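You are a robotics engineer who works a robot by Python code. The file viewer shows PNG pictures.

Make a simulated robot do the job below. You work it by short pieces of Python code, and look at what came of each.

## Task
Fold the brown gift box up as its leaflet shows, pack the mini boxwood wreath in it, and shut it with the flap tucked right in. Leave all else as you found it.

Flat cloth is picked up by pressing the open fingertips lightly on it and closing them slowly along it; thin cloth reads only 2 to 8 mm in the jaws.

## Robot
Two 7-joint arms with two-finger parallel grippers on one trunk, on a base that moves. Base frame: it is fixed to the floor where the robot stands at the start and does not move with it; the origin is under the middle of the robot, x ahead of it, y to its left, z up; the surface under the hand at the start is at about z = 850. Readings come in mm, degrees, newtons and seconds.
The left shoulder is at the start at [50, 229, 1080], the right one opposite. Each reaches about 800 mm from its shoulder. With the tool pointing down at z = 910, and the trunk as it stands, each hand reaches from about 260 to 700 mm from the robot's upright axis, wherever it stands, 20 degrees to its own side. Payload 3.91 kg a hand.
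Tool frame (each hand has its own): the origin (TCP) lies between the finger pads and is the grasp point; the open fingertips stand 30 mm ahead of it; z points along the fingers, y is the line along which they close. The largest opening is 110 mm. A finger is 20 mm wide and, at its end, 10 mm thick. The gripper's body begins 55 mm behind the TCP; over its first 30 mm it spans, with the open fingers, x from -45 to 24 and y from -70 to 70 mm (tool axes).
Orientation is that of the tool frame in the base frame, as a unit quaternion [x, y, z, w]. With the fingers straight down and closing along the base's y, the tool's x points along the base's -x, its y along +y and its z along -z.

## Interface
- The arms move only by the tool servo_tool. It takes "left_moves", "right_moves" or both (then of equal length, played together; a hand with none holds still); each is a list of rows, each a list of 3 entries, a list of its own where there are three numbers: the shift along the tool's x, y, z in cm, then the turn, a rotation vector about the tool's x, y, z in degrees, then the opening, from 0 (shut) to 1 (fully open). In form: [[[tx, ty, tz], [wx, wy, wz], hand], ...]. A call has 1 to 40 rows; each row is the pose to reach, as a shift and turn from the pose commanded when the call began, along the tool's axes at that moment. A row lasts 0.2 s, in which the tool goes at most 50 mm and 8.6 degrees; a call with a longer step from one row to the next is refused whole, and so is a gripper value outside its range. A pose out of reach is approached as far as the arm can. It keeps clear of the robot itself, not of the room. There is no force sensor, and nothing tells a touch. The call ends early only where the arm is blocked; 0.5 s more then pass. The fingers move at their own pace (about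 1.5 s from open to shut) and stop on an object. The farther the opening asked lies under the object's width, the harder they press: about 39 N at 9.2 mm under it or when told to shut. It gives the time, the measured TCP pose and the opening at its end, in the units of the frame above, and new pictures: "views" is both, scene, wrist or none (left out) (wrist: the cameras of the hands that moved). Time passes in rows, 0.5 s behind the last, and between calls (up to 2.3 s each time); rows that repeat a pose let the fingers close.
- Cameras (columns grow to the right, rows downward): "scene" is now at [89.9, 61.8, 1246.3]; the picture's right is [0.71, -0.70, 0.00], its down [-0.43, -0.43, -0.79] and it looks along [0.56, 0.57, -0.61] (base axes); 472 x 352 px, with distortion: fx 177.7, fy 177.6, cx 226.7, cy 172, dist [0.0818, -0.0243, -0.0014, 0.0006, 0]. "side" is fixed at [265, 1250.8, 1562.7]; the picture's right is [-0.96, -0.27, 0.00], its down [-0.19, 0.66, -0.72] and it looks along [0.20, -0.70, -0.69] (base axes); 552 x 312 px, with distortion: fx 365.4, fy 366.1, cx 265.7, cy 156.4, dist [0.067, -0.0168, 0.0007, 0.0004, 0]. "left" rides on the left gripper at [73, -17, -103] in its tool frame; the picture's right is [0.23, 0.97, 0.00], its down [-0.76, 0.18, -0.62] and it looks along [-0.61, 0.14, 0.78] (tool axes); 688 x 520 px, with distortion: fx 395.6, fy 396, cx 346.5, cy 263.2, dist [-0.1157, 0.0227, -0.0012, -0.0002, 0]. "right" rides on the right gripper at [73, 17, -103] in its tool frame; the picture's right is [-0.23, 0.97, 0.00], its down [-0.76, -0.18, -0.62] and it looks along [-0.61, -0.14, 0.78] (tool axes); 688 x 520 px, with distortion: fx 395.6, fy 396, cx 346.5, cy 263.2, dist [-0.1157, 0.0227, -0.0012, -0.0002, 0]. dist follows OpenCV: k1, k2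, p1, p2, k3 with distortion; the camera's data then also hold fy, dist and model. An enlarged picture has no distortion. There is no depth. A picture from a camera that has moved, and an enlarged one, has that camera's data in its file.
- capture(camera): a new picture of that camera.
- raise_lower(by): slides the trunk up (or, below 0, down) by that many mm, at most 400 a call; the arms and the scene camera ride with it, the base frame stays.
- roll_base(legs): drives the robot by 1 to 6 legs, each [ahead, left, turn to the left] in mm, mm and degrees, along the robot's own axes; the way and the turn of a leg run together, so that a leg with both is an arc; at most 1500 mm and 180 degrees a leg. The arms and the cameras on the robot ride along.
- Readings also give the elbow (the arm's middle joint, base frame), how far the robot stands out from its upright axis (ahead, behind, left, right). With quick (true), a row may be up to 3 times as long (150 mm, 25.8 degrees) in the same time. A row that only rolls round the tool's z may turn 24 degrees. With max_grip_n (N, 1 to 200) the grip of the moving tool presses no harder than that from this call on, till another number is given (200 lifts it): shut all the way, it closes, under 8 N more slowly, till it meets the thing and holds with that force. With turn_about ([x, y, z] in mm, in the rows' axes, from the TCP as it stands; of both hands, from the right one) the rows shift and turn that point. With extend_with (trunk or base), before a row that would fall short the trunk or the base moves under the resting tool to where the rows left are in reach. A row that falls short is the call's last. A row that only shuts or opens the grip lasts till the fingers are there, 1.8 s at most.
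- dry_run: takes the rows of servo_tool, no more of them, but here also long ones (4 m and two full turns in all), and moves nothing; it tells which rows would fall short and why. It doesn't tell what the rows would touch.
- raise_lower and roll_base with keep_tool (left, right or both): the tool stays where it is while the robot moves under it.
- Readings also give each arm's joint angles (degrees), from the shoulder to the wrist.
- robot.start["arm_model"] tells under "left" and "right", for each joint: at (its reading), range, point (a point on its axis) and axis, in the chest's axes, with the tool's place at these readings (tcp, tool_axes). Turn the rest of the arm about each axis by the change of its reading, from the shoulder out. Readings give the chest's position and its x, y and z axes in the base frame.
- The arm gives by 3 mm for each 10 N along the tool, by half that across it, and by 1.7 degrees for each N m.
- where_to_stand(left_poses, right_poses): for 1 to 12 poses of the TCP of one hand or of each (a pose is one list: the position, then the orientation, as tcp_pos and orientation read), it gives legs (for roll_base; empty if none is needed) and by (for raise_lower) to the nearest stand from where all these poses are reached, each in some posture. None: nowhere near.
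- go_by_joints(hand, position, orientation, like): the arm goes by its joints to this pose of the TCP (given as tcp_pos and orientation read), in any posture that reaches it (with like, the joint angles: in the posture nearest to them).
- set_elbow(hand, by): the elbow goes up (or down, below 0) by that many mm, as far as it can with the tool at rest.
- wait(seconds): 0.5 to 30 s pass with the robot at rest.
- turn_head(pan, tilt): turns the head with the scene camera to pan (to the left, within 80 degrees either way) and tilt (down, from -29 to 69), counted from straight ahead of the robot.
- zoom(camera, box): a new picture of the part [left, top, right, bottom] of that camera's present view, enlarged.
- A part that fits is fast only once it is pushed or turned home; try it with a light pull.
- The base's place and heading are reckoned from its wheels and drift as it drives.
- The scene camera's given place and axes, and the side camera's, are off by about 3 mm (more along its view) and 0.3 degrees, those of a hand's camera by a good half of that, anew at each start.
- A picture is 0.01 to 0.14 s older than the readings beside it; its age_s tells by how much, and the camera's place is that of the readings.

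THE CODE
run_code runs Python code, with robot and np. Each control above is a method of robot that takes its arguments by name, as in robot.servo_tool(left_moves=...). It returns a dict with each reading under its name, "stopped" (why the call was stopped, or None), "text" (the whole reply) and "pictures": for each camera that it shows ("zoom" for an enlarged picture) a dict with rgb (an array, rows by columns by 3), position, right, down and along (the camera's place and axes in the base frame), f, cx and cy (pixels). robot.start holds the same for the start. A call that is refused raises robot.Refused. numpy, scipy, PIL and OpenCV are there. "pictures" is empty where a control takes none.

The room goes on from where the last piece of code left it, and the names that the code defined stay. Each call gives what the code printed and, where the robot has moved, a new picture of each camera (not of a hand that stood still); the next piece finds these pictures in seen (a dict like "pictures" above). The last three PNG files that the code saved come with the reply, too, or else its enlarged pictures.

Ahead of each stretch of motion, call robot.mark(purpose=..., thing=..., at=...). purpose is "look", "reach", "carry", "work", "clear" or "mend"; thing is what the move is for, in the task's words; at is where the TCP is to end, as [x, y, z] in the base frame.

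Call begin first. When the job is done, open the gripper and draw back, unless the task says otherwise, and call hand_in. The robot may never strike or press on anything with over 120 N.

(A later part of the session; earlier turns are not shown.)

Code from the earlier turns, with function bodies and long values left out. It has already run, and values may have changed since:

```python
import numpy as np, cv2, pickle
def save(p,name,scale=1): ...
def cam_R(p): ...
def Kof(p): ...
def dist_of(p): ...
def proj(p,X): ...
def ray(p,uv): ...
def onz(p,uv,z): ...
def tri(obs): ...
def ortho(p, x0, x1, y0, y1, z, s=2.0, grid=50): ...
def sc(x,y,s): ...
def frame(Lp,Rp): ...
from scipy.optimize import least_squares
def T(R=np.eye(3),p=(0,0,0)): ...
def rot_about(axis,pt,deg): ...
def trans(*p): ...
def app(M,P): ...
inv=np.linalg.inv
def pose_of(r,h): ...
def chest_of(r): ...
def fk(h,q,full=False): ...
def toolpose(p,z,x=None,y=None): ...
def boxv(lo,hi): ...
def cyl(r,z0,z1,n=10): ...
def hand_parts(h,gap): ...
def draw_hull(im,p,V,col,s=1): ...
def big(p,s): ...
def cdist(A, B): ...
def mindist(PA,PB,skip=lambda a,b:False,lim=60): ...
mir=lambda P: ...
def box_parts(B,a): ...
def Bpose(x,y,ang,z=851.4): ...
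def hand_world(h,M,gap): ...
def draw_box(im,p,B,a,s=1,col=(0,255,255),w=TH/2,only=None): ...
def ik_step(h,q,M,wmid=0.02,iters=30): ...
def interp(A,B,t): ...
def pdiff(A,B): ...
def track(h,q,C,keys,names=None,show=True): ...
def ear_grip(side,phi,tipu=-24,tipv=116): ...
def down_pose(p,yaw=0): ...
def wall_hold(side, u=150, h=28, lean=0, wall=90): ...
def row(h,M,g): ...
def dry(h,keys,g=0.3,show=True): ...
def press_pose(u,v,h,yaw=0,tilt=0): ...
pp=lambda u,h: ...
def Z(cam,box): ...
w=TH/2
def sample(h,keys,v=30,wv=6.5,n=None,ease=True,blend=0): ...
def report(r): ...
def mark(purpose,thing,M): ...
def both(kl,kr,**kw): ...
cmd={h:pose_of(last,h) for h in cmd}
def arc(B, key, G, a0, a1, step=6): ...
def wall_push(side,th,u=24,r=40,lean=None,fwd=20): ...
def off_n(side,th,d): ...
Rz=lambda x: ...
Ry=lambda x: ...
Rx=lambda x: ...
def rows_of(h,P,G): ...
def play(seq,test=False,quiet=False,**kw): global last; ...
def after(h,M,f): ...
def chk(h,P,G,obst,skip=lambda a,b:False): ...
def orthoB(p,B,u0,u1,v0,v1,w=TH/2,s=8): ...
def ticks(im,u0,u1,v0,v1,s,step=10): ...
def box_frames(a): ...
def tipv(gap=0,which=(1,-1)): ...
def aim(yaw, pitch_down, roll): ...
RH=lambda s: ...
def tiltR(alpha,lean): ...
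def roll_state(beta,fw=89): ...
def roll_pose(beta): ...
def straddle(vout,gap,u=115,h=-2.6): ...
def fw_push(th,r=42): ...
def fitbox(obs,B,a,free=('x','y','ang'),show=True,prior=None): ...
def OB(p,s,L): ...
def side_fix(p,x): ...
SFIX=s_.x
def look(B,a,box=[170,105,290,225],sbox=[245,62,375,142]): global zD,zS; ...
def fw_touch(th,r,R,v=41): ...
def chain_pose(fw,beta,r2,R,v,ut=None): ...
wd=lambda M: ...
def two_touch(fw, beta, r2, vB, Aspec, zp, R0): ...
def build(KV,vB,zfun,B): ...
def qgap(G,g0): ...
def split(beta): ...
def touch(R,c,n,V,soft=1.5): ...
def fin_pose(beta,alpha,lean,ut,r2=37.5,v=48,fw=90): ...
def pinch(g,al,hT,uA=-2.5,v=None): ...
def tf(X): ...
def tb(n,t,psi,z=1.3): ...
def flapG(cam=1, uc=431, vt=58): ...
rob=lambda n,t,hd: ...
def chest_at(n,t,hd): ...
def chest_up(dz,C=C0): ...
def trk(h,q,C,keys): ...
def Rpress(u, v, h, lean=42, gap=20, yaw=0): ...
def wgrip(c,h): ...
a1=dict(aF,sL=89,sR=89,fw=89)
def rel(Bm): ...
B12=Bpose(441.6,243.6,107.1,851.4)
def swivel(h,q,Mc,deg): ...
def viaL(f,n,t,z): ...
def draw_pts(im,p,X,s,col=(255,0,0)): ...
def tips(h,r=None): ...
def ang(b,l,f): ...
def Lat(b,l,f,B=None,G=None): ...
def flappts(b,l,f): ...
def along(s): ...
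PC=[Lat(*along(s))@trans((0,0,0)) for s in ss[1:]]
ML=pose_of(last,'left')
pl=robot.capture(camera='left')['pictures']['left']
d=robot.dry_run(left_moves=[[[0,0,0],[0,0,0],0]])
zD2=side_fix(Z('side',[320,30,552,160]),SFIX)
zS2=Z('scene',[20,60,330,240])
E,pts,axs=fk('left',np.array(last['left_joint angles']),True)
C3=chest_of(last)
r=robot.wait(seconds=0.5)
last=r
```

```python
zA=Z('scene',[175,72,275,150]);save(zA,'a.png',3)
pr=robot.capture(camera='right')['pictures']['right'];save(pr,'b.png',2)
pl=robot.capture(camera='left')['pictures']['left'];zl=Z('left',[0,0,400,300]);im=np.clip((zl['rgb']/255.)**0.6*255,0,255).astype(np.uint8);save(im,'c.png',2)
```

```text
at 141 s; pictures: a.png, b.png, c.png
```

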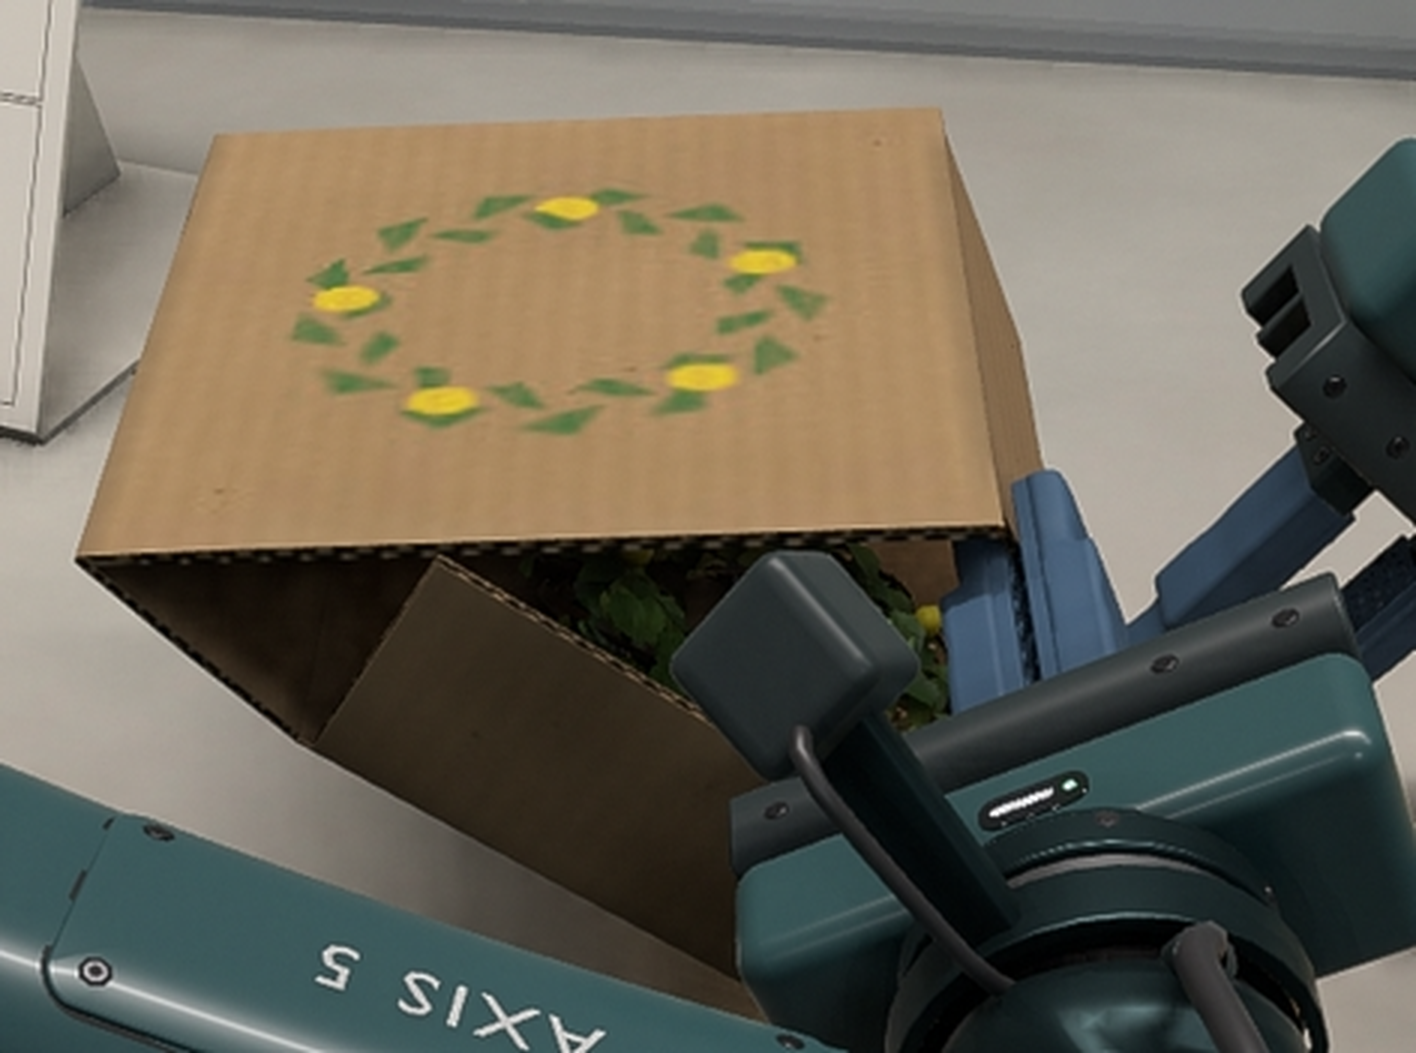

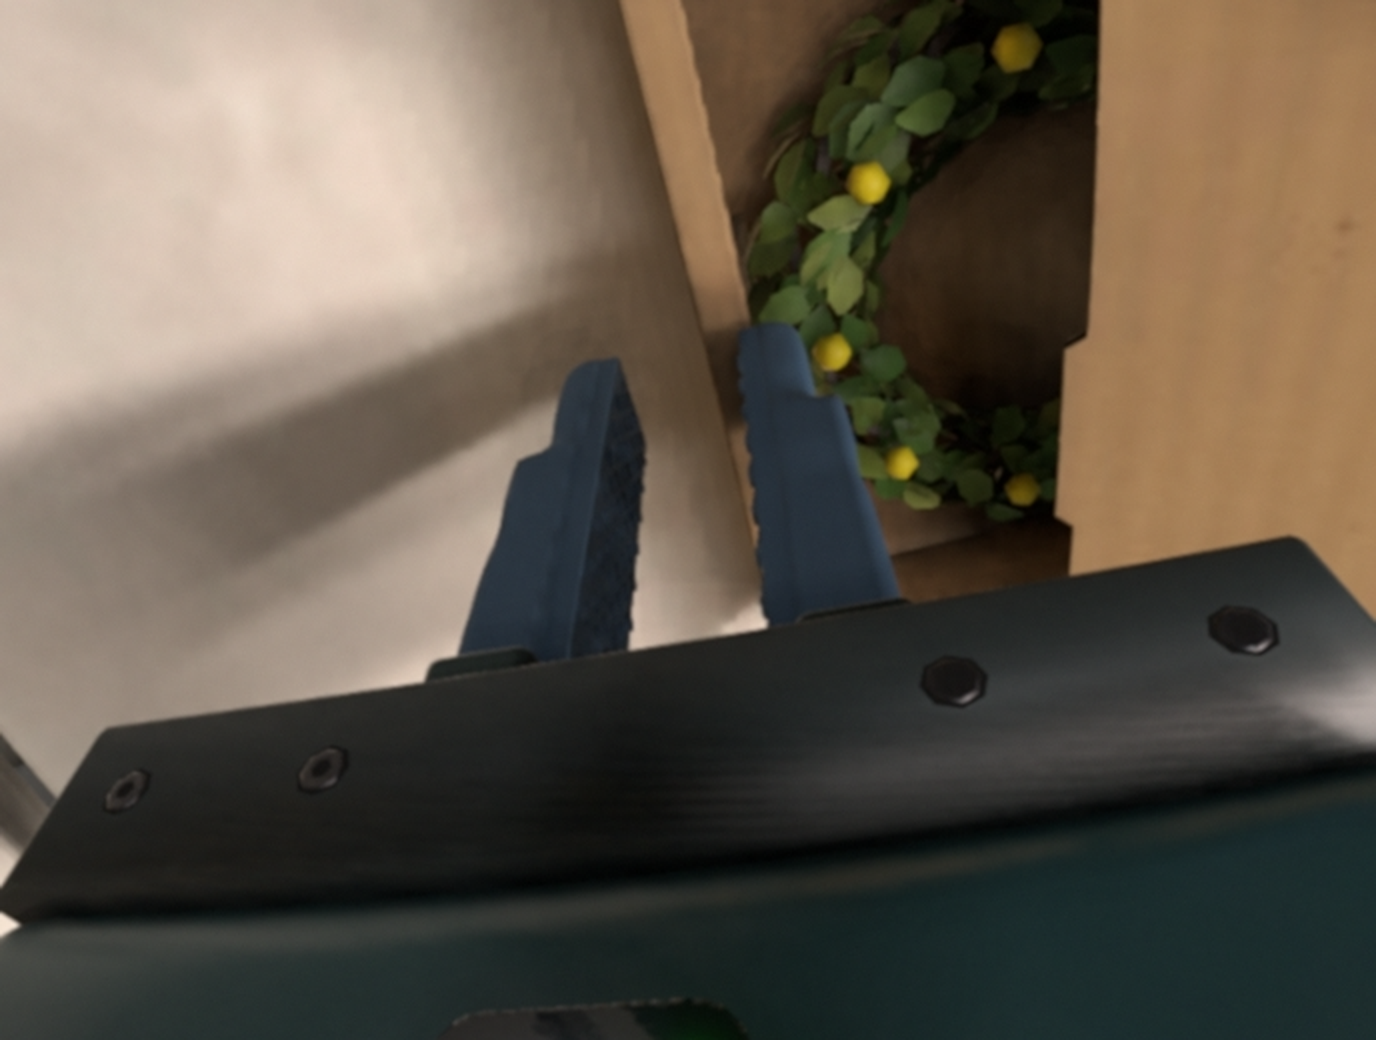

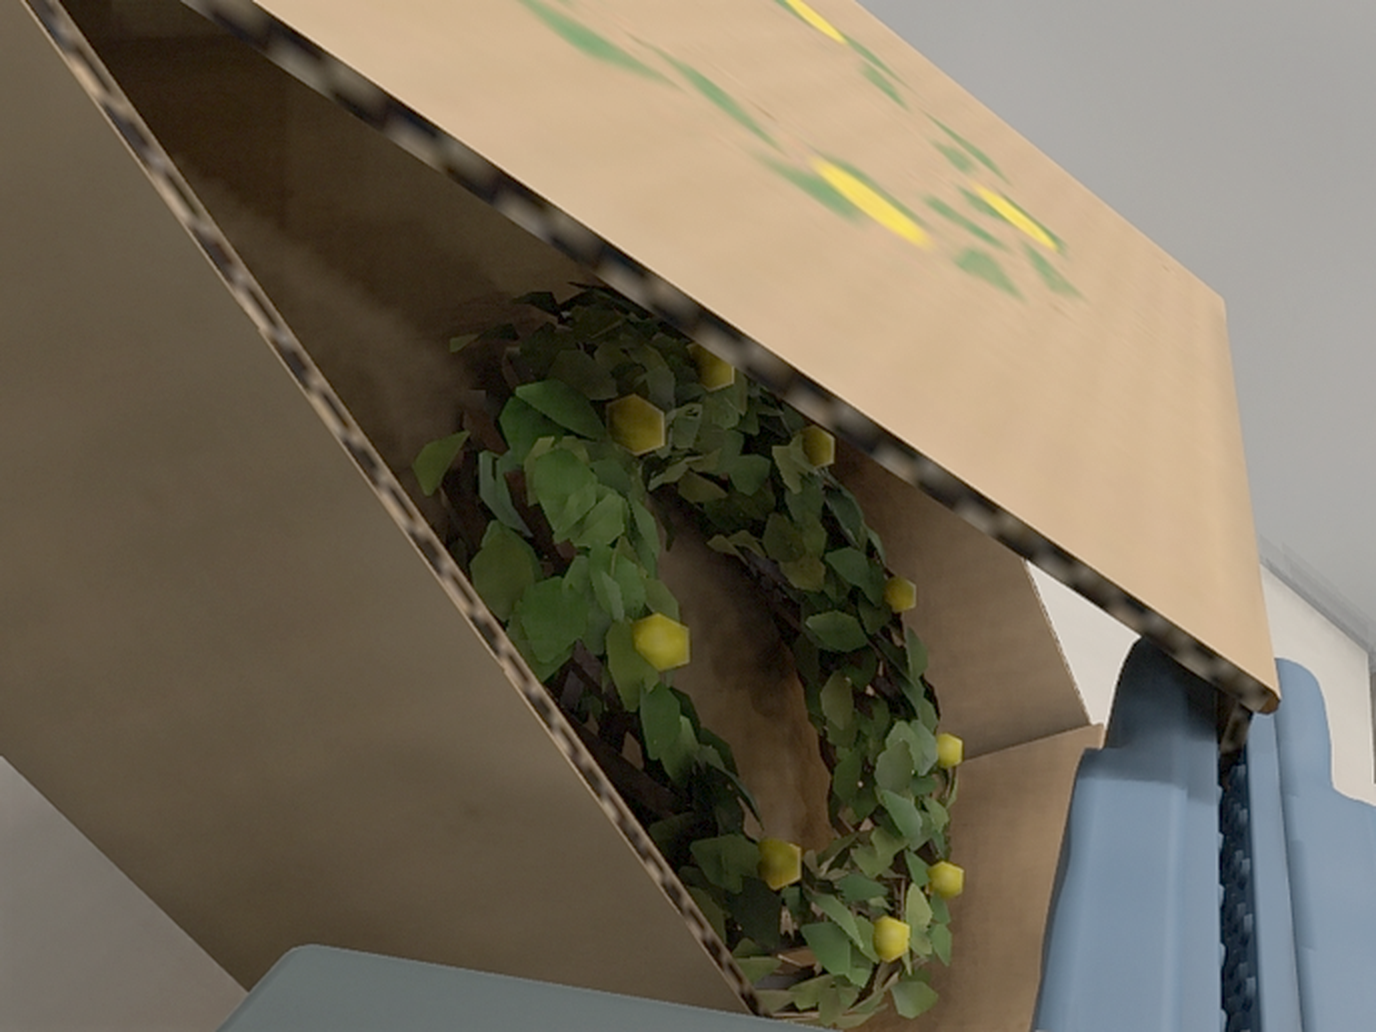

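```python
def mkB(d,B0): return B0@trans((d['du'],d['dv'],d['dw']))@Rz(d['yaw'])@Rx(d['roll'])@rot_about((0,-1,0),(-1,0,-1),d['pitch'])
def fit2(pts,lines,d0,free,B0=None,prior={}):
    B0=B12 if B0 is None else B0
    base=dict(a1,du=0,dv=0,dw=0,yaw=0,roll=0,pitch=0);base.update(d0)
    def res(x):
        d=dict(base);d.update(zip(free,x));Bm=mkB(d,B0);F=box_frames(d);out=[]
        for p,uv,k,X in pts:
            W=app(Bm@F[k],X);dep=(W[0]-p['position'])@np.array(p['along']);out+=list((proj(p,W)[0]-uv)*dep/p['f'])
        for p,uv,k,(X1,X2) in lines:
            W=app(Bm@F[k],[X1,X2]);dr=ray(p,uv)[0];n=np.cross(dr,W[1]-W[0]);n/=np.linalg.norm(n);out.append(n@(W[0]-p['position']))
        for k,(m,s) in prior.items(): out.append((d[k]-m)/s)
        return np.array(out)
    s=least_squares(res,[base.get(k,0.) for k in free]);d=dict(base);d.update(zip(free,s.x))
    print({k:round(float(d[k]),1) for k in free});n=len(pts)*2
    print(' pts',np.round(np.linalg.norm(s.fun[:n].reshape(-1,2),axis=1),1),'lines',np.round(s.fun[n:n+len(lines)],1))
    return mkB(d,B0),d
pts=OB(zA,3,[((217,134),'lid',(237,-96,-w)),((941,108),'lid',(409,-96.5,-w)),((76,556),'lid',(237,96,-w)),((1003,525),'lid',(409,96.5,-w)),((437,560),'sL',(180,147.3,-w)),((314,744),'base',(180,97,-.5)),((1021,345),'fl',(460,-75,-w))])
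pts+=OB(zl,2,[((1224,298),'lid',(409,-96.5,-w)),((1278,697),'lid',(409,96.5,-w)),((1089,723),'sR',(6.5,-147.3,w))])
pts+=OB(pr,2,[((1066,346),'fl',(463,16,-w)),((1056,518),'fl',(463,-16,-w))])
TOPL=((3,147.3,-w),(180,147.3,-w));BOTL=((3,97.2,-.5),(180,97.2,-.5));STI=((6.5,-90,53.6),(6.5,90,53.6));STO=((-2.8,-90,53),(-2.8,90,53))
lines=OB(zl,2,[((22,0),'sL',TOPL),((748,1010),'sL',TOPL),((0,758),'base',BOTL),((245,990),'base',BOTL)])+OB(zA,3,[((700,720),'sL',TOPL),((735,972),'base',BOTL)])
lines+=OB(pr,2,[((682,0),'base',STI),((748,300),'base',STI),((620,0),'base',STO),((700,330),'base',STO)])
Bt1,d1=fit2(pts,lines,dict(du=24,pitch=28,bk=52,lid=95,fl=66),('du','dv','dw','yaw','roll','pitch','bk','lid','fl'))
print('grip now',np.round(inv(Bt1@box_frames(d1)['fl'])@pose_of(last,'left'),2))
for p,s_,L in ((zl,2,[(636,424),(661,641),(779,863),(891,939),(946,880),(949,750),(901,595),(817,447)]),(pr,2,[(1016,48),(868,183),(831,352),(901,463),(1023,489)])):
    o=app(inv(Bt1),p['position'])[0];D=ray(p,[sc(*b,s_) for b in L])@Bt1[:3,:3];X=o+D*((31.7-o[2])/D[:,2])[:,None]
    s=least_squares(lambda x:np.linalg.norm(X[:,:2]-x[:2],axis=1)-x[2],[90,0,52]);print('wreath centre,r',s.x.round(1),np.abs(s.fun).max().round(1))
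print('R tips in base frame',np.round(app(inv(Bt1),tips('right')),1))
```

```text
{'du': 31.0, 'dv': -1.7, 'dw': 1.7, 'yaw': -0.0, 'roll': 0.1, 'pitch': 34.3, 'bk': 14.6, 'lid': 129.7, 'fl': 66.8}
 pts [1.2 1.  1.9 0.7 0.1 1.5 0.4 2.  1.5 1.2 0.2 0.5] lines [ 0.   0.6 -0.8 -0.9  1.1 -1.2 -0.2 -0.6 -0.8 -0.5]
grip now [[-1.0000e+00 -0.0000e+00 -4.0000e-02  4.3099e+02]
 [ 4.0000e-02  1.0000e-02 -1.0000e+00  9.0530e+01]
 [ 0.0000e+00 -1.0000e+00 -1.0000e-02  8.7000e-01]
 [ 0.0000e+00  0.0000e+00  0.0000e+00  1.0000e+00]]
wreath centre,r [75.9 -5.8 51.9] 1.0
wreath centre,r [76.3 -4.4 52. ] 0.1
R tips in base frame [[-16.5  -7.   51.4]
 [  3.6  -7.   53.5]
 [-16.5  13.   51.4]
 [  3.6  13.   53.5]]
at 141 s; pictures: none, as the robot has not moved
```

```python
Gn=flapG(1,uc=431,vt=60)
def Lcfg(du,p,b,l,f,G=None,key='fl'):
    d=dict(a1,du=du,dv=-1.7,dw=0,yaw=0,roll=0,pitch=p,bk=b,lid=l,fl=f)
    return mkB(d,B12)@box_frames(d)[key]@(Gn if G is None else G)
cf=[(31,34.3,14.6,129.0,66),(31,33.5,14.6,126,58),(31,30,14,118,46),(31,21,13,102,38),(31,10,12,84,35),(31,0,10,68,33)]
K=[Lcfg(*c) for c in cf]
for M in [pose_of(last,'left')]+K: print(np.round((inv(B12)@M)[:3,3],1),np.round(np.degrees(np.arctan2(-(inv(B12)@M)[2,0],-(inv(B12)@M)[0,0]))%360,1))
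PLr=sample('left',K,v=24,wv=7,blend=8)
Rup=B12@Rpress(-12,0,78,lean=38,gap=20)
PRr=[cmd['right']]*3+sample('right',[Rup],v=12)
print(len(PLr))
if play({'left':(PLr,0),'right':(PRr,20.)},test=True):
    mark('mend','lid of the brown gift box: wedged, open it again and let the box down flat',PLr[-1])
    r=play({'left':(PLr,0),'right':(PRr,20.)},views='both')
    dN=dict(a1,du=31,dv=-1.7,dw=0,yaw=0,roll=0,pitch=0,bk=10,lid=68,fl=33)
    look(mkB(dN,B12),dN,box=[110,55,285,175],sbox=[235,50,385,190])
```

```text
[ 36.6  88.7 129.8] 245.3
[ 35.4  88.3 130.8] 243.9
[ 34.3  88.3 141.9] 232.1
[ 44.7  88.3 172.2] 208.0
[100.6  88.3 217.9] 174.0
[196.6  88.3 231.3] 141.0
[295.1  88.3 198.2] 111.0
22
dry: 22 rows; every row is in reach
left tcp [ 271.3  499.1 1048.6] off [ 0.9 -0.5 -1. ] ang 0.2 gap 2.0 q [ 50  51 -54 129 -10 -70  50] el [-107  655  962]
right tcp [451.7 206.  945.6] off [-1.2 -0.9 -1.3] ang 0.2 gap 20.2 q [  96   25 -103   48  138  -74   15] el [ 239  -78 1114]
t 146.6 chest z 1085.9 stopped None
at 147 s; pictures: scene, right, left, side, a.png, b.png
```

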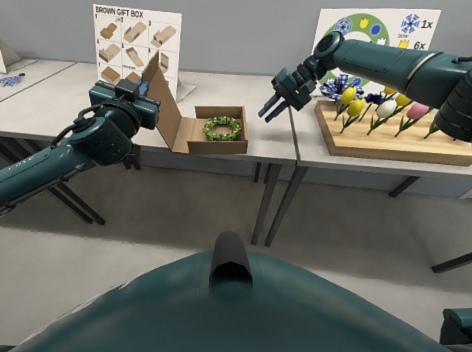

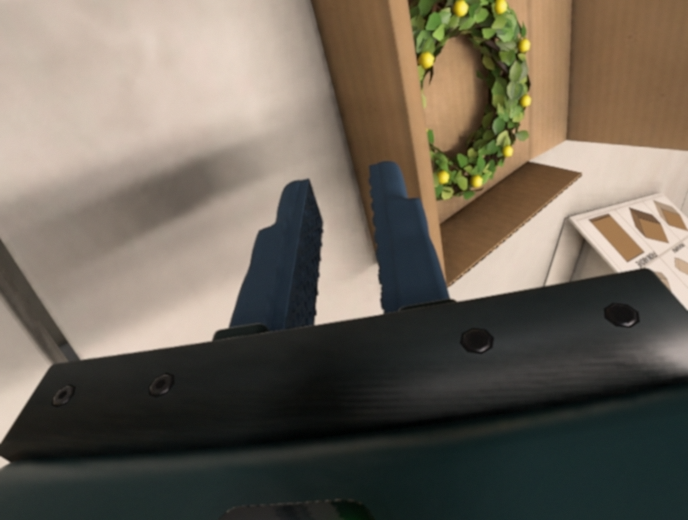

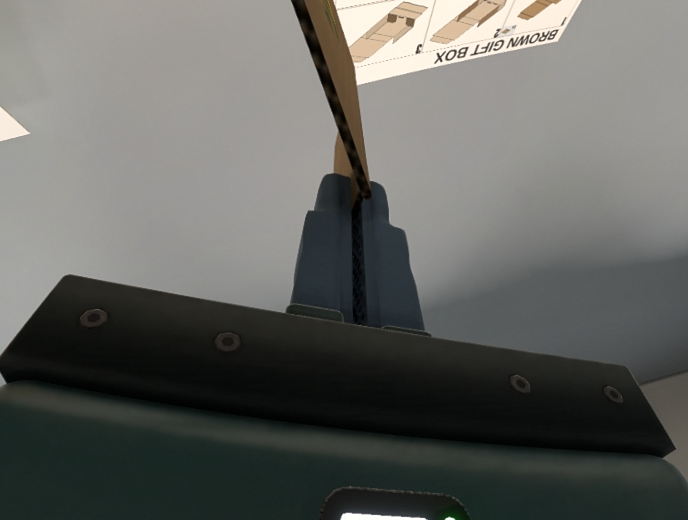

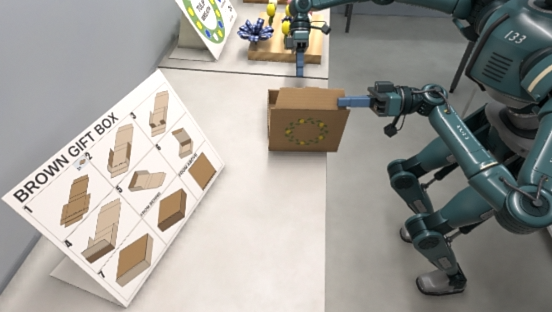

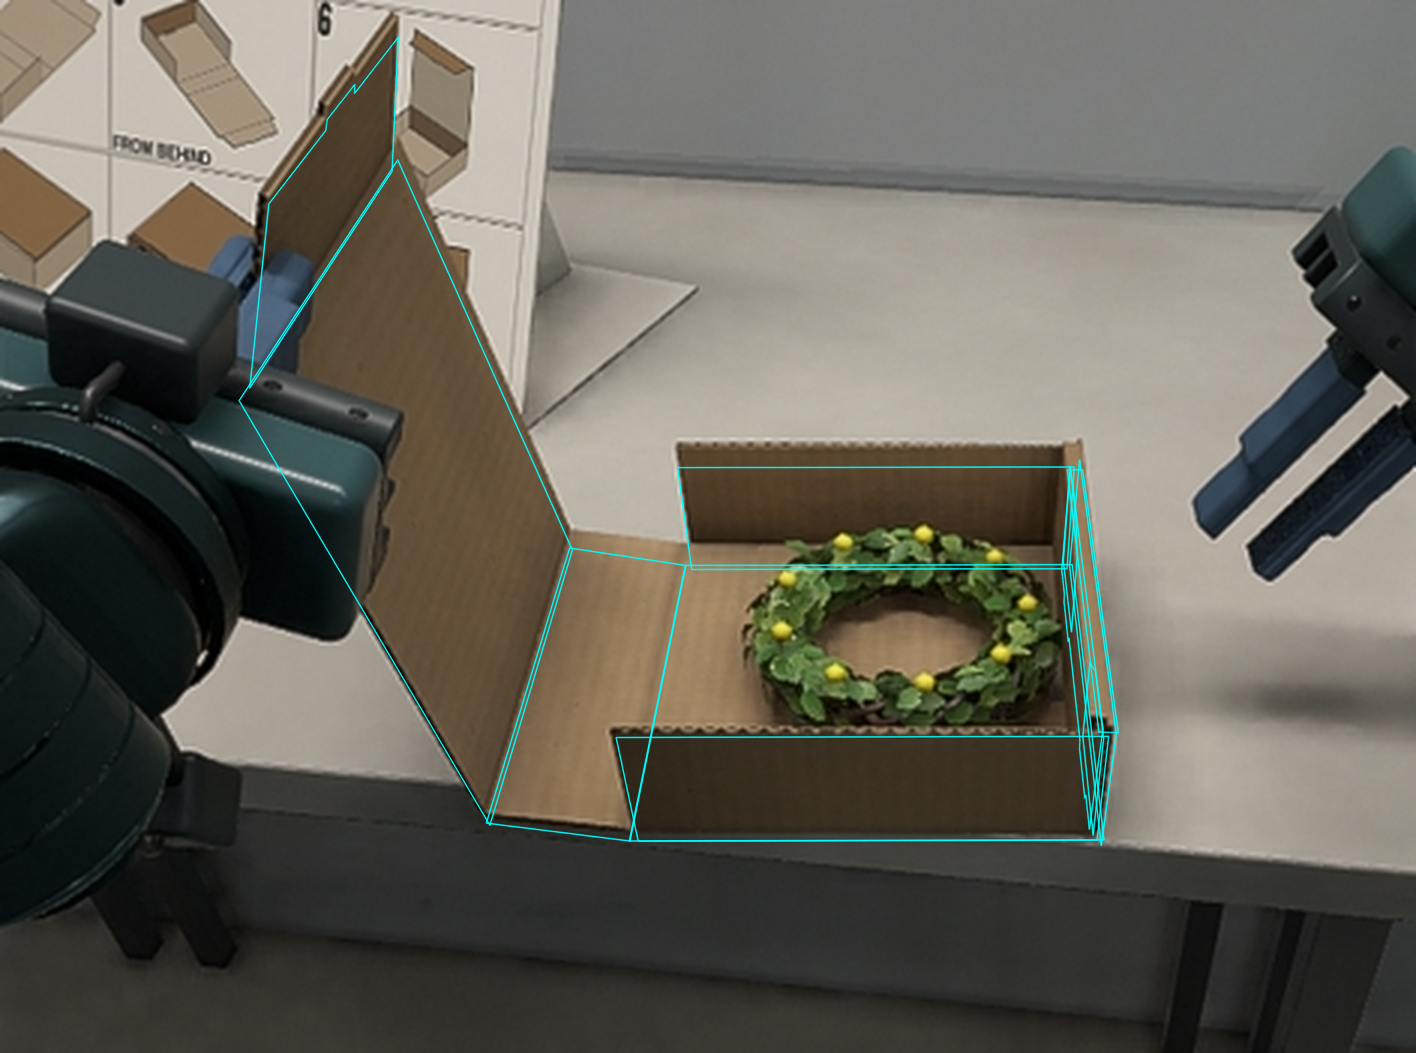

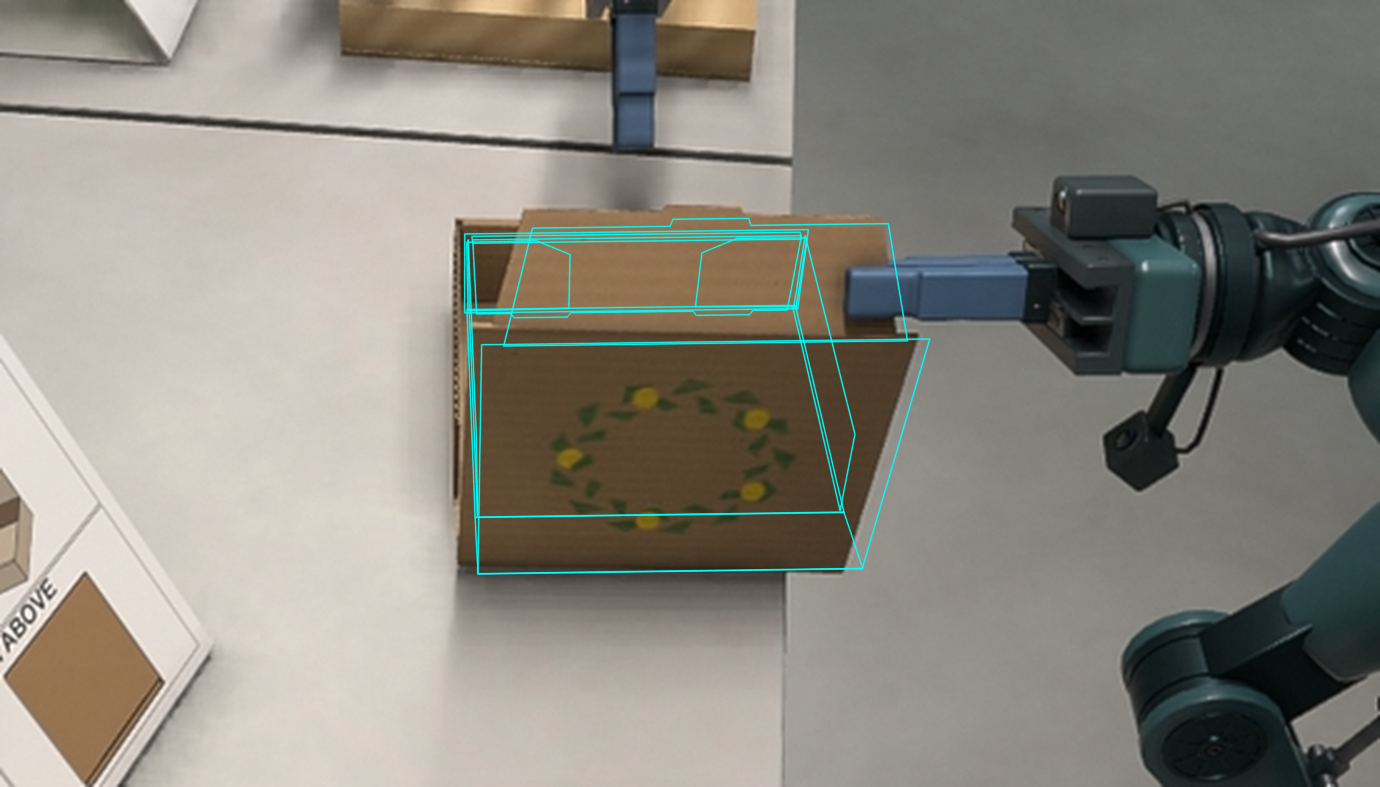

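```python
B13=B12@trans((31,-5,0))
def Rpoke(u,v,h,lean,side):
    # shut fingertips, lowest edge at h; hand leans toward -u by lean and toward the robot by side
    R=Rx(-side)[:3,:3]@Rpress(0,0,0,lean=lean,gap=0)[:3,:3]
    M=T(R);low=app(M,tipv(0))[:,2].min();tip=app(M,(0,0,30))[0]
    M[:3,3]=(u-tip[0],v-tip[1],h-low);return M
print(np.round(Rpoke(85,0,1,15,20),2))
M0=cmd['left'];Lb=M0@trans((0,0,-48))
PL=[M0,M0]+sample('left',[Lb],v=22);GL=[8,20]+[34]*(len(PL)-2)
Rh=B13@Rpoke(72,0,66,16,20)
PR=sample('right',[B13@Rpoke(10,0,78,28,10),Rh],v=28,blend=10);GR=qgap(np.linspace(20,0,len(PR)),20);GR[-1]=0
bp=box_parts(B13,ang(10,68,33));WR={'wreath':app(B13@trans((76,-5,1.4)),cyl(69,0,33))}
chk('right',PR,10,{**bp,**WR})
track('right',np.array(last['right_joint angles']),chest_of(last),[Rh,B13@Rpoke(85,0,6,16,20),B13@Rpoke(130,0,-6,24,20)])
play({'left':(PL,GL),'right':(PR,GR)},test=True)
```

```text
[[ 0.    0.97  0.26 77.24]
 [ 0.94  0.09 -0.33  9.91]
 [-0.34  0.24 -0.91 33.23]
 [ 0.    0.    0.    1.  ]]
right [39, 31, 21, 18, 30, 30, 29] (np.float64(18.1), 'f-tip', 'st')
r 0 [ 106   10 -113   65  108  -55   48] margin 33 err 0.0 elbow [ 2.290e+02 -1.000e+00  1.166e+03]
r 1 [  99    8 -112   64  102  -51   51] margin 31 err 0.0 elbow [ 235.   12. 1129.]
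r 2 [  93    6 -106   59  102  -47   47] margin 28 err 0.0 elbow [ 234.   26. 1098.]
dry: 7 rows; every row is in reach
at 147 s; pictures: scene, side
```

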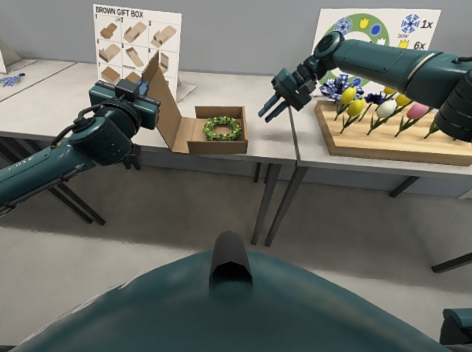

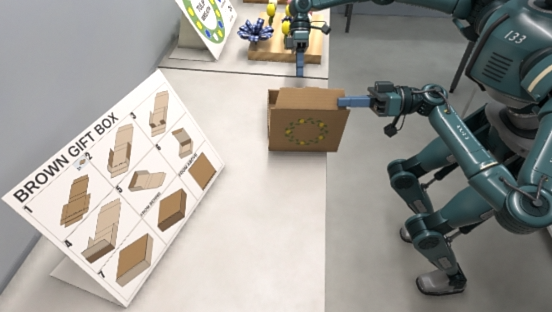

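```python
mark('mend','mini boxwood wreath: slid to the front wall, push it back; left hand changes from flap to lid',PR[-1])
r=play({'left':(PL,GL),'right':(PR,GR)},views='both')
zA=Z('scene',[120,45,270,165]);save(zA,'a.png',3)
zD=side_fix(Z('side',[250,55,370,165]),SFIX);save(zD,'b.png',2.5)
```

```text
left tcp [ 224.6  484.9 1048.9] off [ 0.  -0.6 -0.7] ang 0.2 gap 34.4 q [ 47  54 -53 139 -11 -76  51] el [-125  664  960]
right tcp [409.1 333.2 951.2] off [0.  0.5 1.6] ang 0.0 gap 0.0 q [ 110    8 -120   65  116  -51   46] el [ 220    7 1180]
t 148.6 chest z 1084.2 stopped None
at 149 s; pictures: scene, right, left, side, a.png, b.png
```

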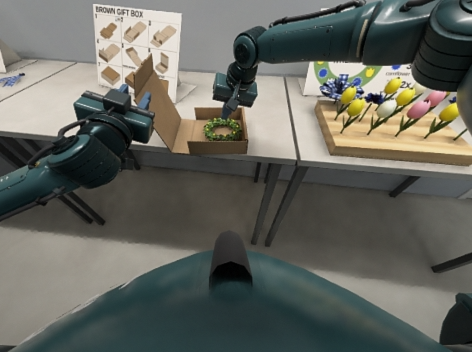

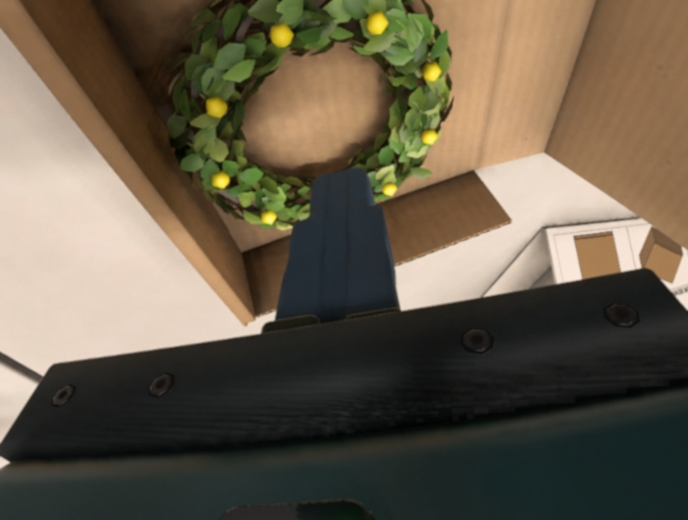

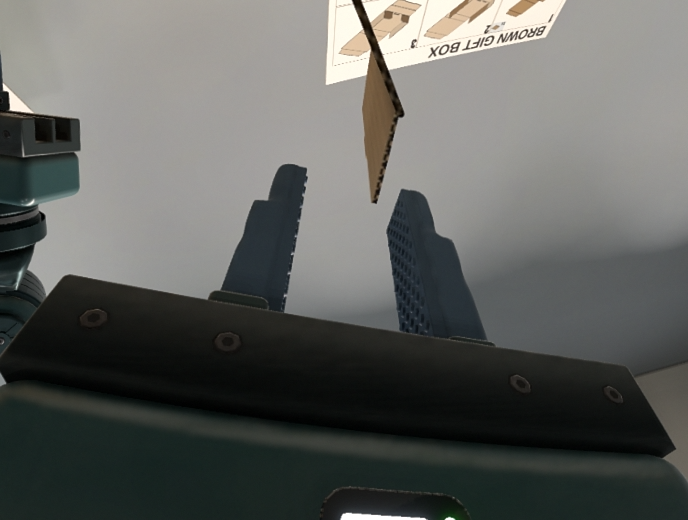

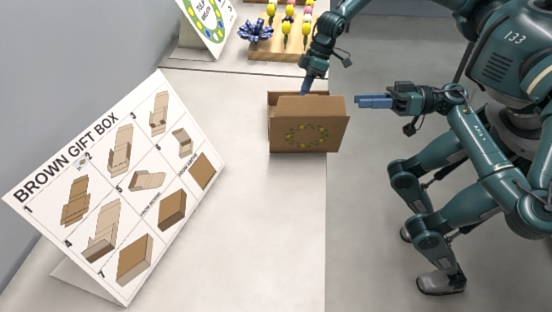

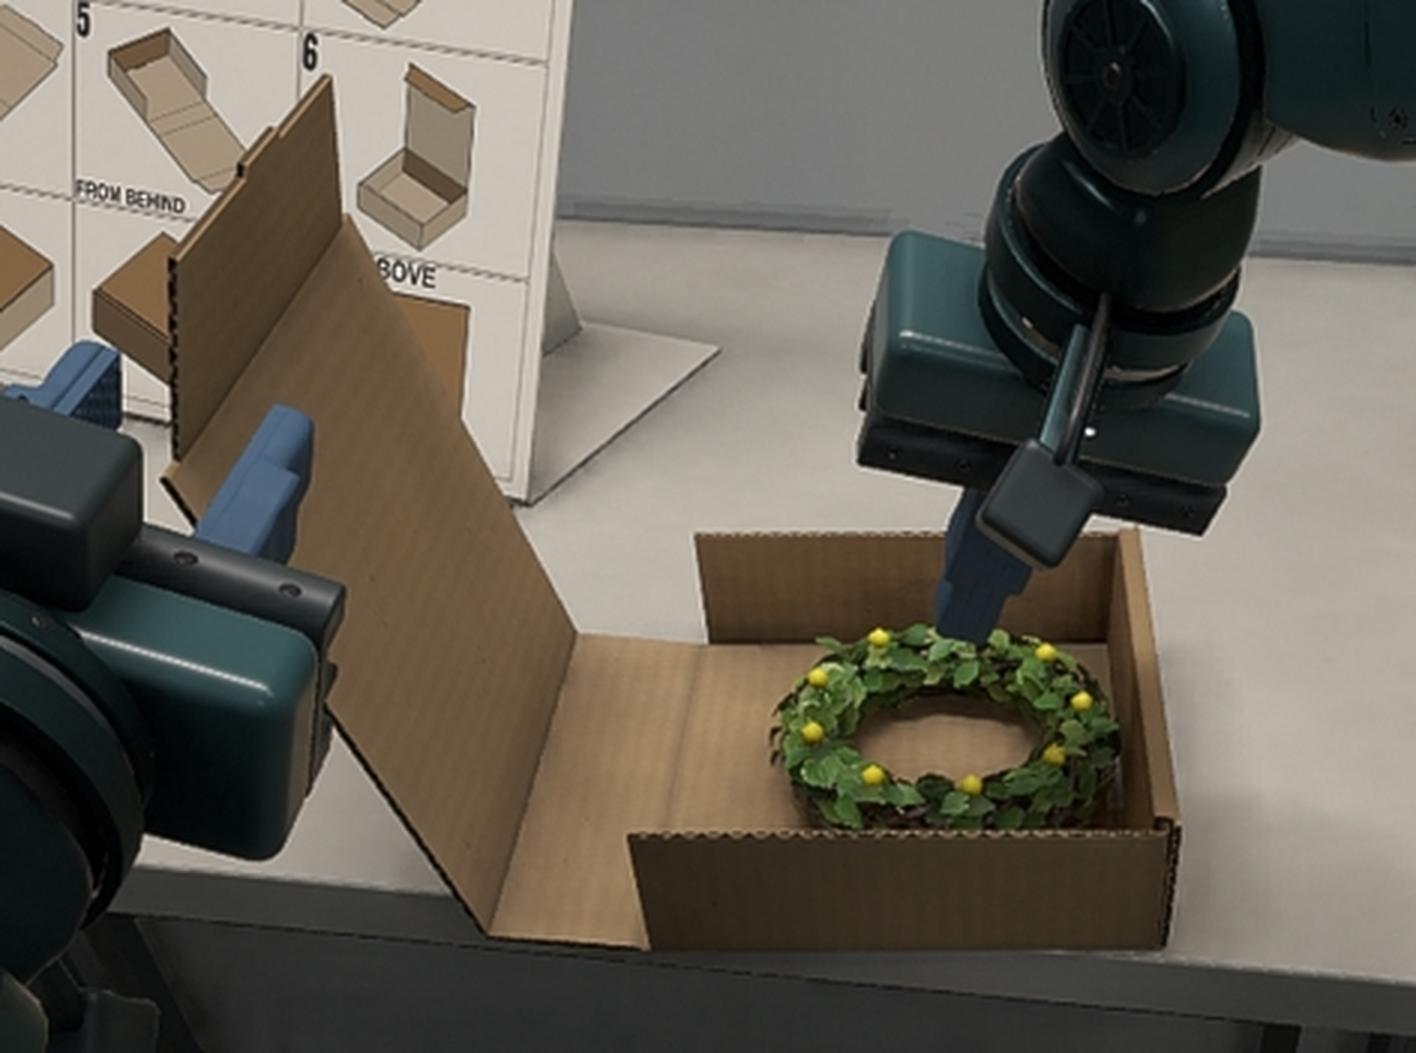

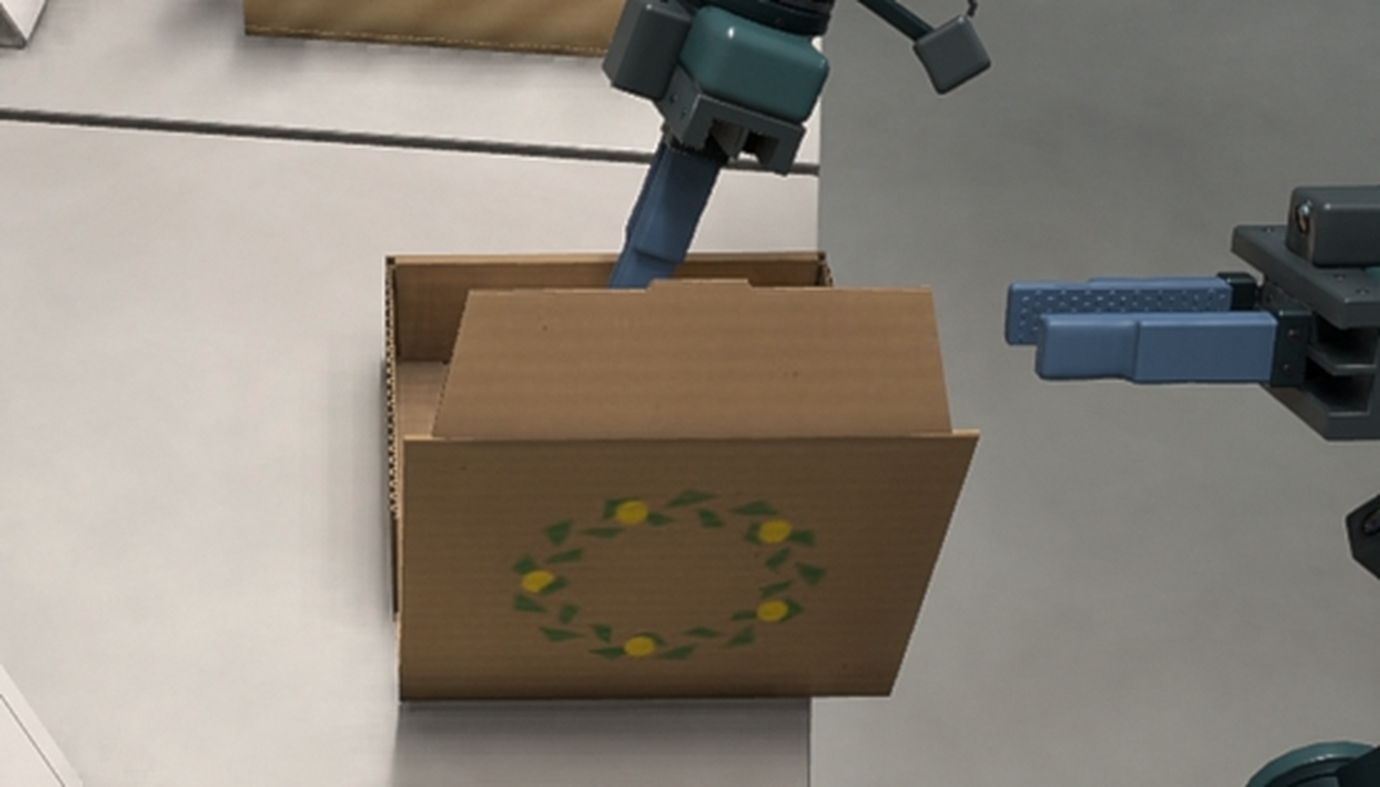

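```python
pl=seen['left'];pr=seen['right']
pts=OB(zA,3,[((695,536),'sR',(180,-147.3,w)),((709,642),'base',(180,-94.6,w)),((628,838),'sL',(180,147.3,-w)),((650,949),'base',(180,97.3,-.5)),((1181,825),'fw',(-53.5,97.4,-w)),((1136,528),'fw',(-54,-97.4,-w)),((1165,945),'base',(-1.6,97.4,0)),
 ((578,633),'bk',(236,-96,w)),((490,932),'bk',(236,96,w)),((348,214),'lid',(409,-96.5,w)),((331,75),'fl',(460,-75,w)),((177,259),'fl',(460,75,w)),((161,480),'lid',(409,96.5,-w))])
Bt2,d2=fit2(pts,[],dict(du=31,bk=8,lid=66,fl=33),('du','dv','yaw','bk','lid','fl'))
ptsL=OB(pl,1,[((402,115),'lid',(409,96.5,-w)),((375,203),'fl',(460,75,0)),((363,129),'fl',(460,-75,w))])
ptsR=OB(pr,1,[((511,220),'sR',(180,-147.3,w)),((473,171),'base',(180,-94.6,w)),((545,152),'bk',(236,-96,w)),((243,252),'base',(8,-94.6,w))])
Bt3,d3=fit2(pts+ptsL+ptsR,[],d2,('du','dv','yaw','bk','lid','fl'))
def wreath_from(p,s_,L,Bm):
    o=app(inv(Bm),p['position'])[0];D=ray(p,[sc(*b,s_) for b in L])@Bm[:3,:3];X=o+D*((31.7-o[2])/D[:,2])[:,None]
    s=least_squares(lambda x:np.linalg.norm(X[:,:2]-x[:2],axis=1)-x[2],[90,0,52]);print('wreath centre,r',s.x.round(1),np.abs(s.fun).max().round(1));return s.x
wc=wreath_from(pr,1,[(281,36),(377,22),(432,72),(429,137),(389,189),(268,217),(220,180),(216,107)],Bt3)
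im=big(pl,1.6);draw_box(im,pl,Bt3,d3,1.6);save(im,'a.png');im=big(pr,1.6);draw_box(im,pr,Bt3,d3,1.6);save(im,'b.png')
```

```text
{'du': 33.4, 'dv': -9.5, 'yaw': 0.3, 'bk': 7.9, 'lid': 65.4, 'fl': 31.6}
 pts [1.  1.8 1.3 0.5 0.3 1.4 0.3 1.4 1.2 0.9 0.9 0.2 0.4] lines []
{'du': 32.4, 'dv': -7.3, 'yaw': 0.3, 'bk': 10.1, 'lid': 63.5, 'fl': 29.9}
 pts [ 1.5  3.1  0.4  2.2  2.1  2.6  2.3  1.9  1.1  2.   1.8  2.   1.2  1.2
  2.  13.9  2.8  3.3  3.6  1.9] lines []
wreath centre,r [74.5 -3.7 52.6] 0.3
at 149 s; pictures: a.png, b.png
```

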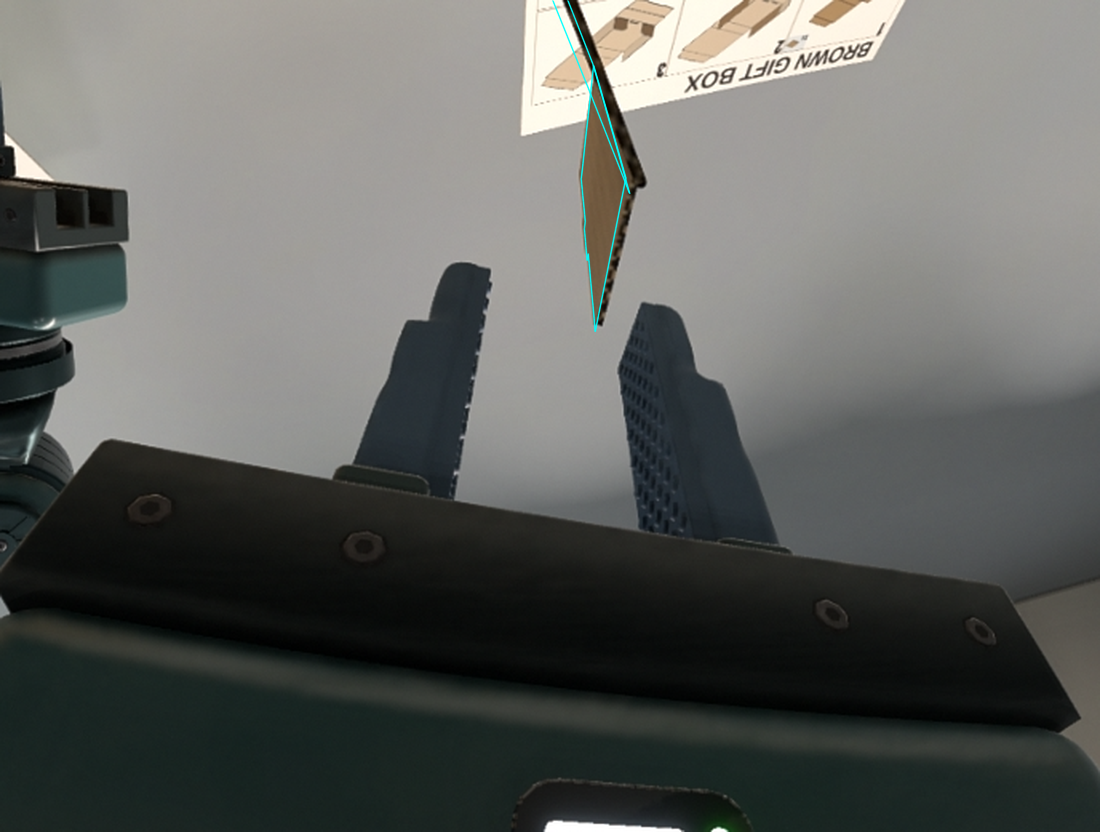

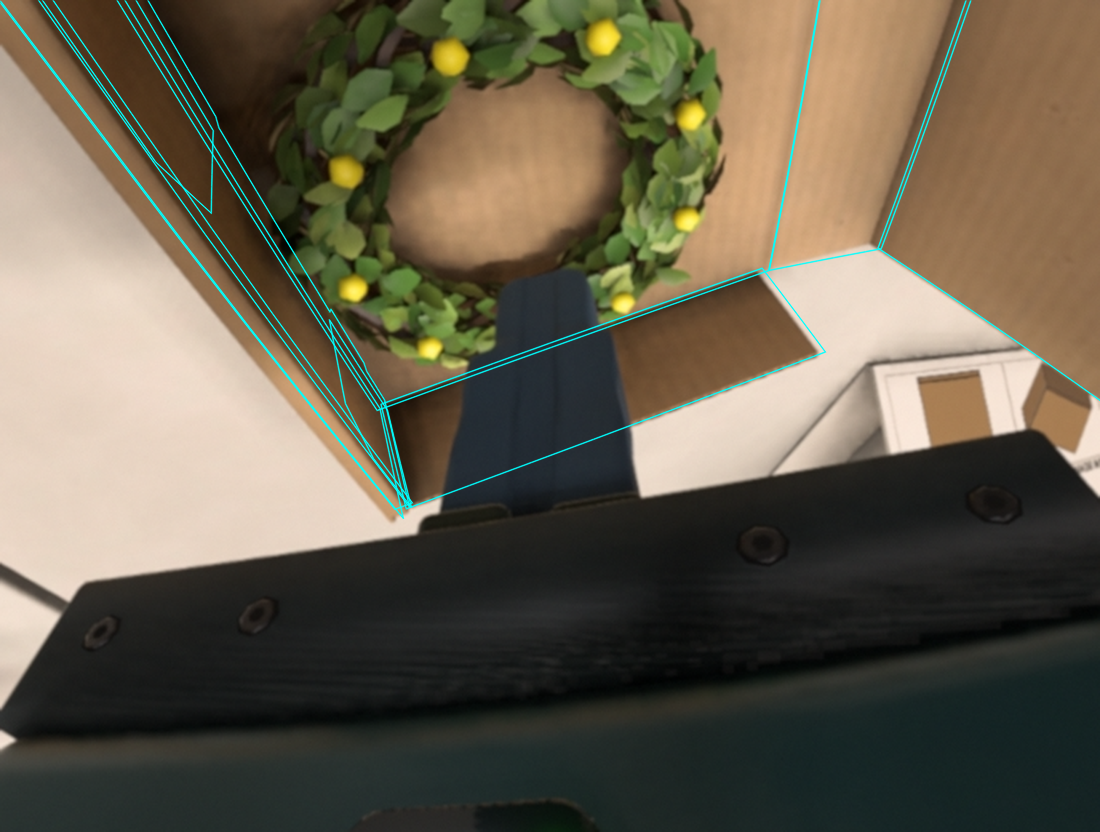

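```python
Bt3,d3=fit2(pts+ptsL[:2]*2,[],d2,('du','dv','yaw','bk','lid','fl'))
B14=B12@trans((32.8,-8.5,0))@Rz(0.3)
Gl=flapG(1,uc=384,vt=71.5)
def Lid(b,l,B=None,G=None): return (B14 if B is None else B)@box_frames(ang(b,l,0))['lid']@(Gl if G is None else G)
Lg=Bt3@box_frames(d3)['lid']@Gl
Lp=Lg@trans((0,0,-36))
print(np.round((inv(B14)@cmd['left'])[:3,3],1),np.round((inv(B14)@Lp)[:3,3],1))
PL=sample('left',[Lp,Lg],v=20,wv=7,blend=5)
nL=len(PL);GL=[34]*(nL-2)+[30,24]+[12,0];PL+=[Lg,Lg]
bp=box_parts(B14,ang(8,65.4,31.6))
chk('left',PL[:nL],GL[:nL],bp)
Rd=B14@Rpoke(84,-7,6,17,20);Re=B14@Rpoke(134,-5,6,24,20)
PR1=sample('right',[B14@Rpoke(78,-7,40,16,20),Rd],v=18,n=nL,blend=6)
PR2=after('right',Rd,lambda:sample('right',[Re],v=11))
PR=PR1+[Rd]+PR2
chk('right',PR,0,{k:bp[k] for k in bp if k!='base'})
chk('right',PR,0,hand_world('left',Lg,3))
print(len(PL),len(PR))
play({'left':(PL,GL),'right':(PR,0)},test=True)
```

```text
{'du': 33.4, 'dv': -9.2, 'yaw': 0.5, 'bk': 8.6, 'lid': 64.9, 'fl': 31.2}
 pts [1.5 2.3 0.7 1.  0.7 1.1 0.7 1.6 1.  0.6 0.6 0.7 0.6 1.  0.3 1.  0.3] lines []
[263.  143.4 198.2] [278.2 137.7 149.1]
left [25, 20, 15, 14, 13, 15, 17, 15, 13, 10] (np.float64(10.3), 'f+tip', 'lid')
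right [52, 51, 49, 49, 41, 33, 25, 17, 12, 9, 9, 8, 10, 15, 22, 29, 34, 36] (np.float64(8.9), 'body', 'st')
right [60, 60, 60, 60, 60, 60, 60, 60, 60, 60, 60, 60, 60, 60, 60, 60, 60, 60] (60, None, None)
12 18
dry: 18 rows; every row is in reach
at 149 s; pictures: scene, side
```

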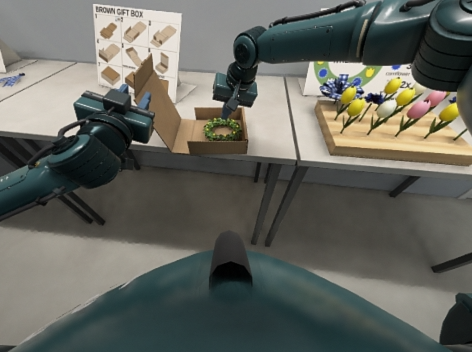

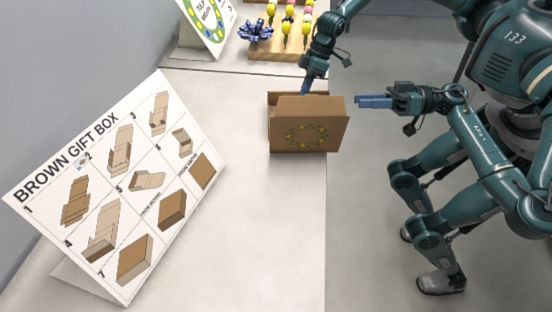

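```python
Rd=B14@Rpoke(88,-7,7,14,20);Re=B14@Rpoke(134,-5,7,22,20)
PR1=sample('right',[B14@Rpoke(82,-7,40,15,20),Rd],v=18,n=nL+1,blend=6)
PR2=after('right',Rd,lambda:sample('right',[Re],v=11))
PR=PR1+PR2
chk('right',PR,0,{k:bp[k] for k in bp if k!='base'})
mark('mend','mini boxwood wreath: push it back to the middle (right); grip the lid (left)',Re)
r=play({'left':(PL,GL),'right':(PR,0)},views='both')
zA=Z('scene',[120,45,270,165]);im=big(zA,3);draw_box(im,zA,B14,ang(8,65.4,31.6),3);save(im,'a.png')
```

```text
right [52, 52, 52, 52, 47, 40, 34, 27, 21, 17, 15, 15, 18, 24, 32, 37, 40] (np.float64(15.0), 'body', 'st')
left tcp [ 260.1  512.4 1000.6] off [ 0.3 -0.2  0.1] ang 0.2 gap 1.9 q [ 34  50 -44 129 -19 -63  87] el [-143  642  916]
right tcp [398.6 392.2 890.6] off [-0.5 -1.   0.4] ang 0.3 gap 0.0 q [  99    1 -117   55  115  -45   43] el [ 224   50 1128]
t 152.4 chest z 1086.4 stopped None
at 152 s; pictures: scene, right, left, side, a.png
```

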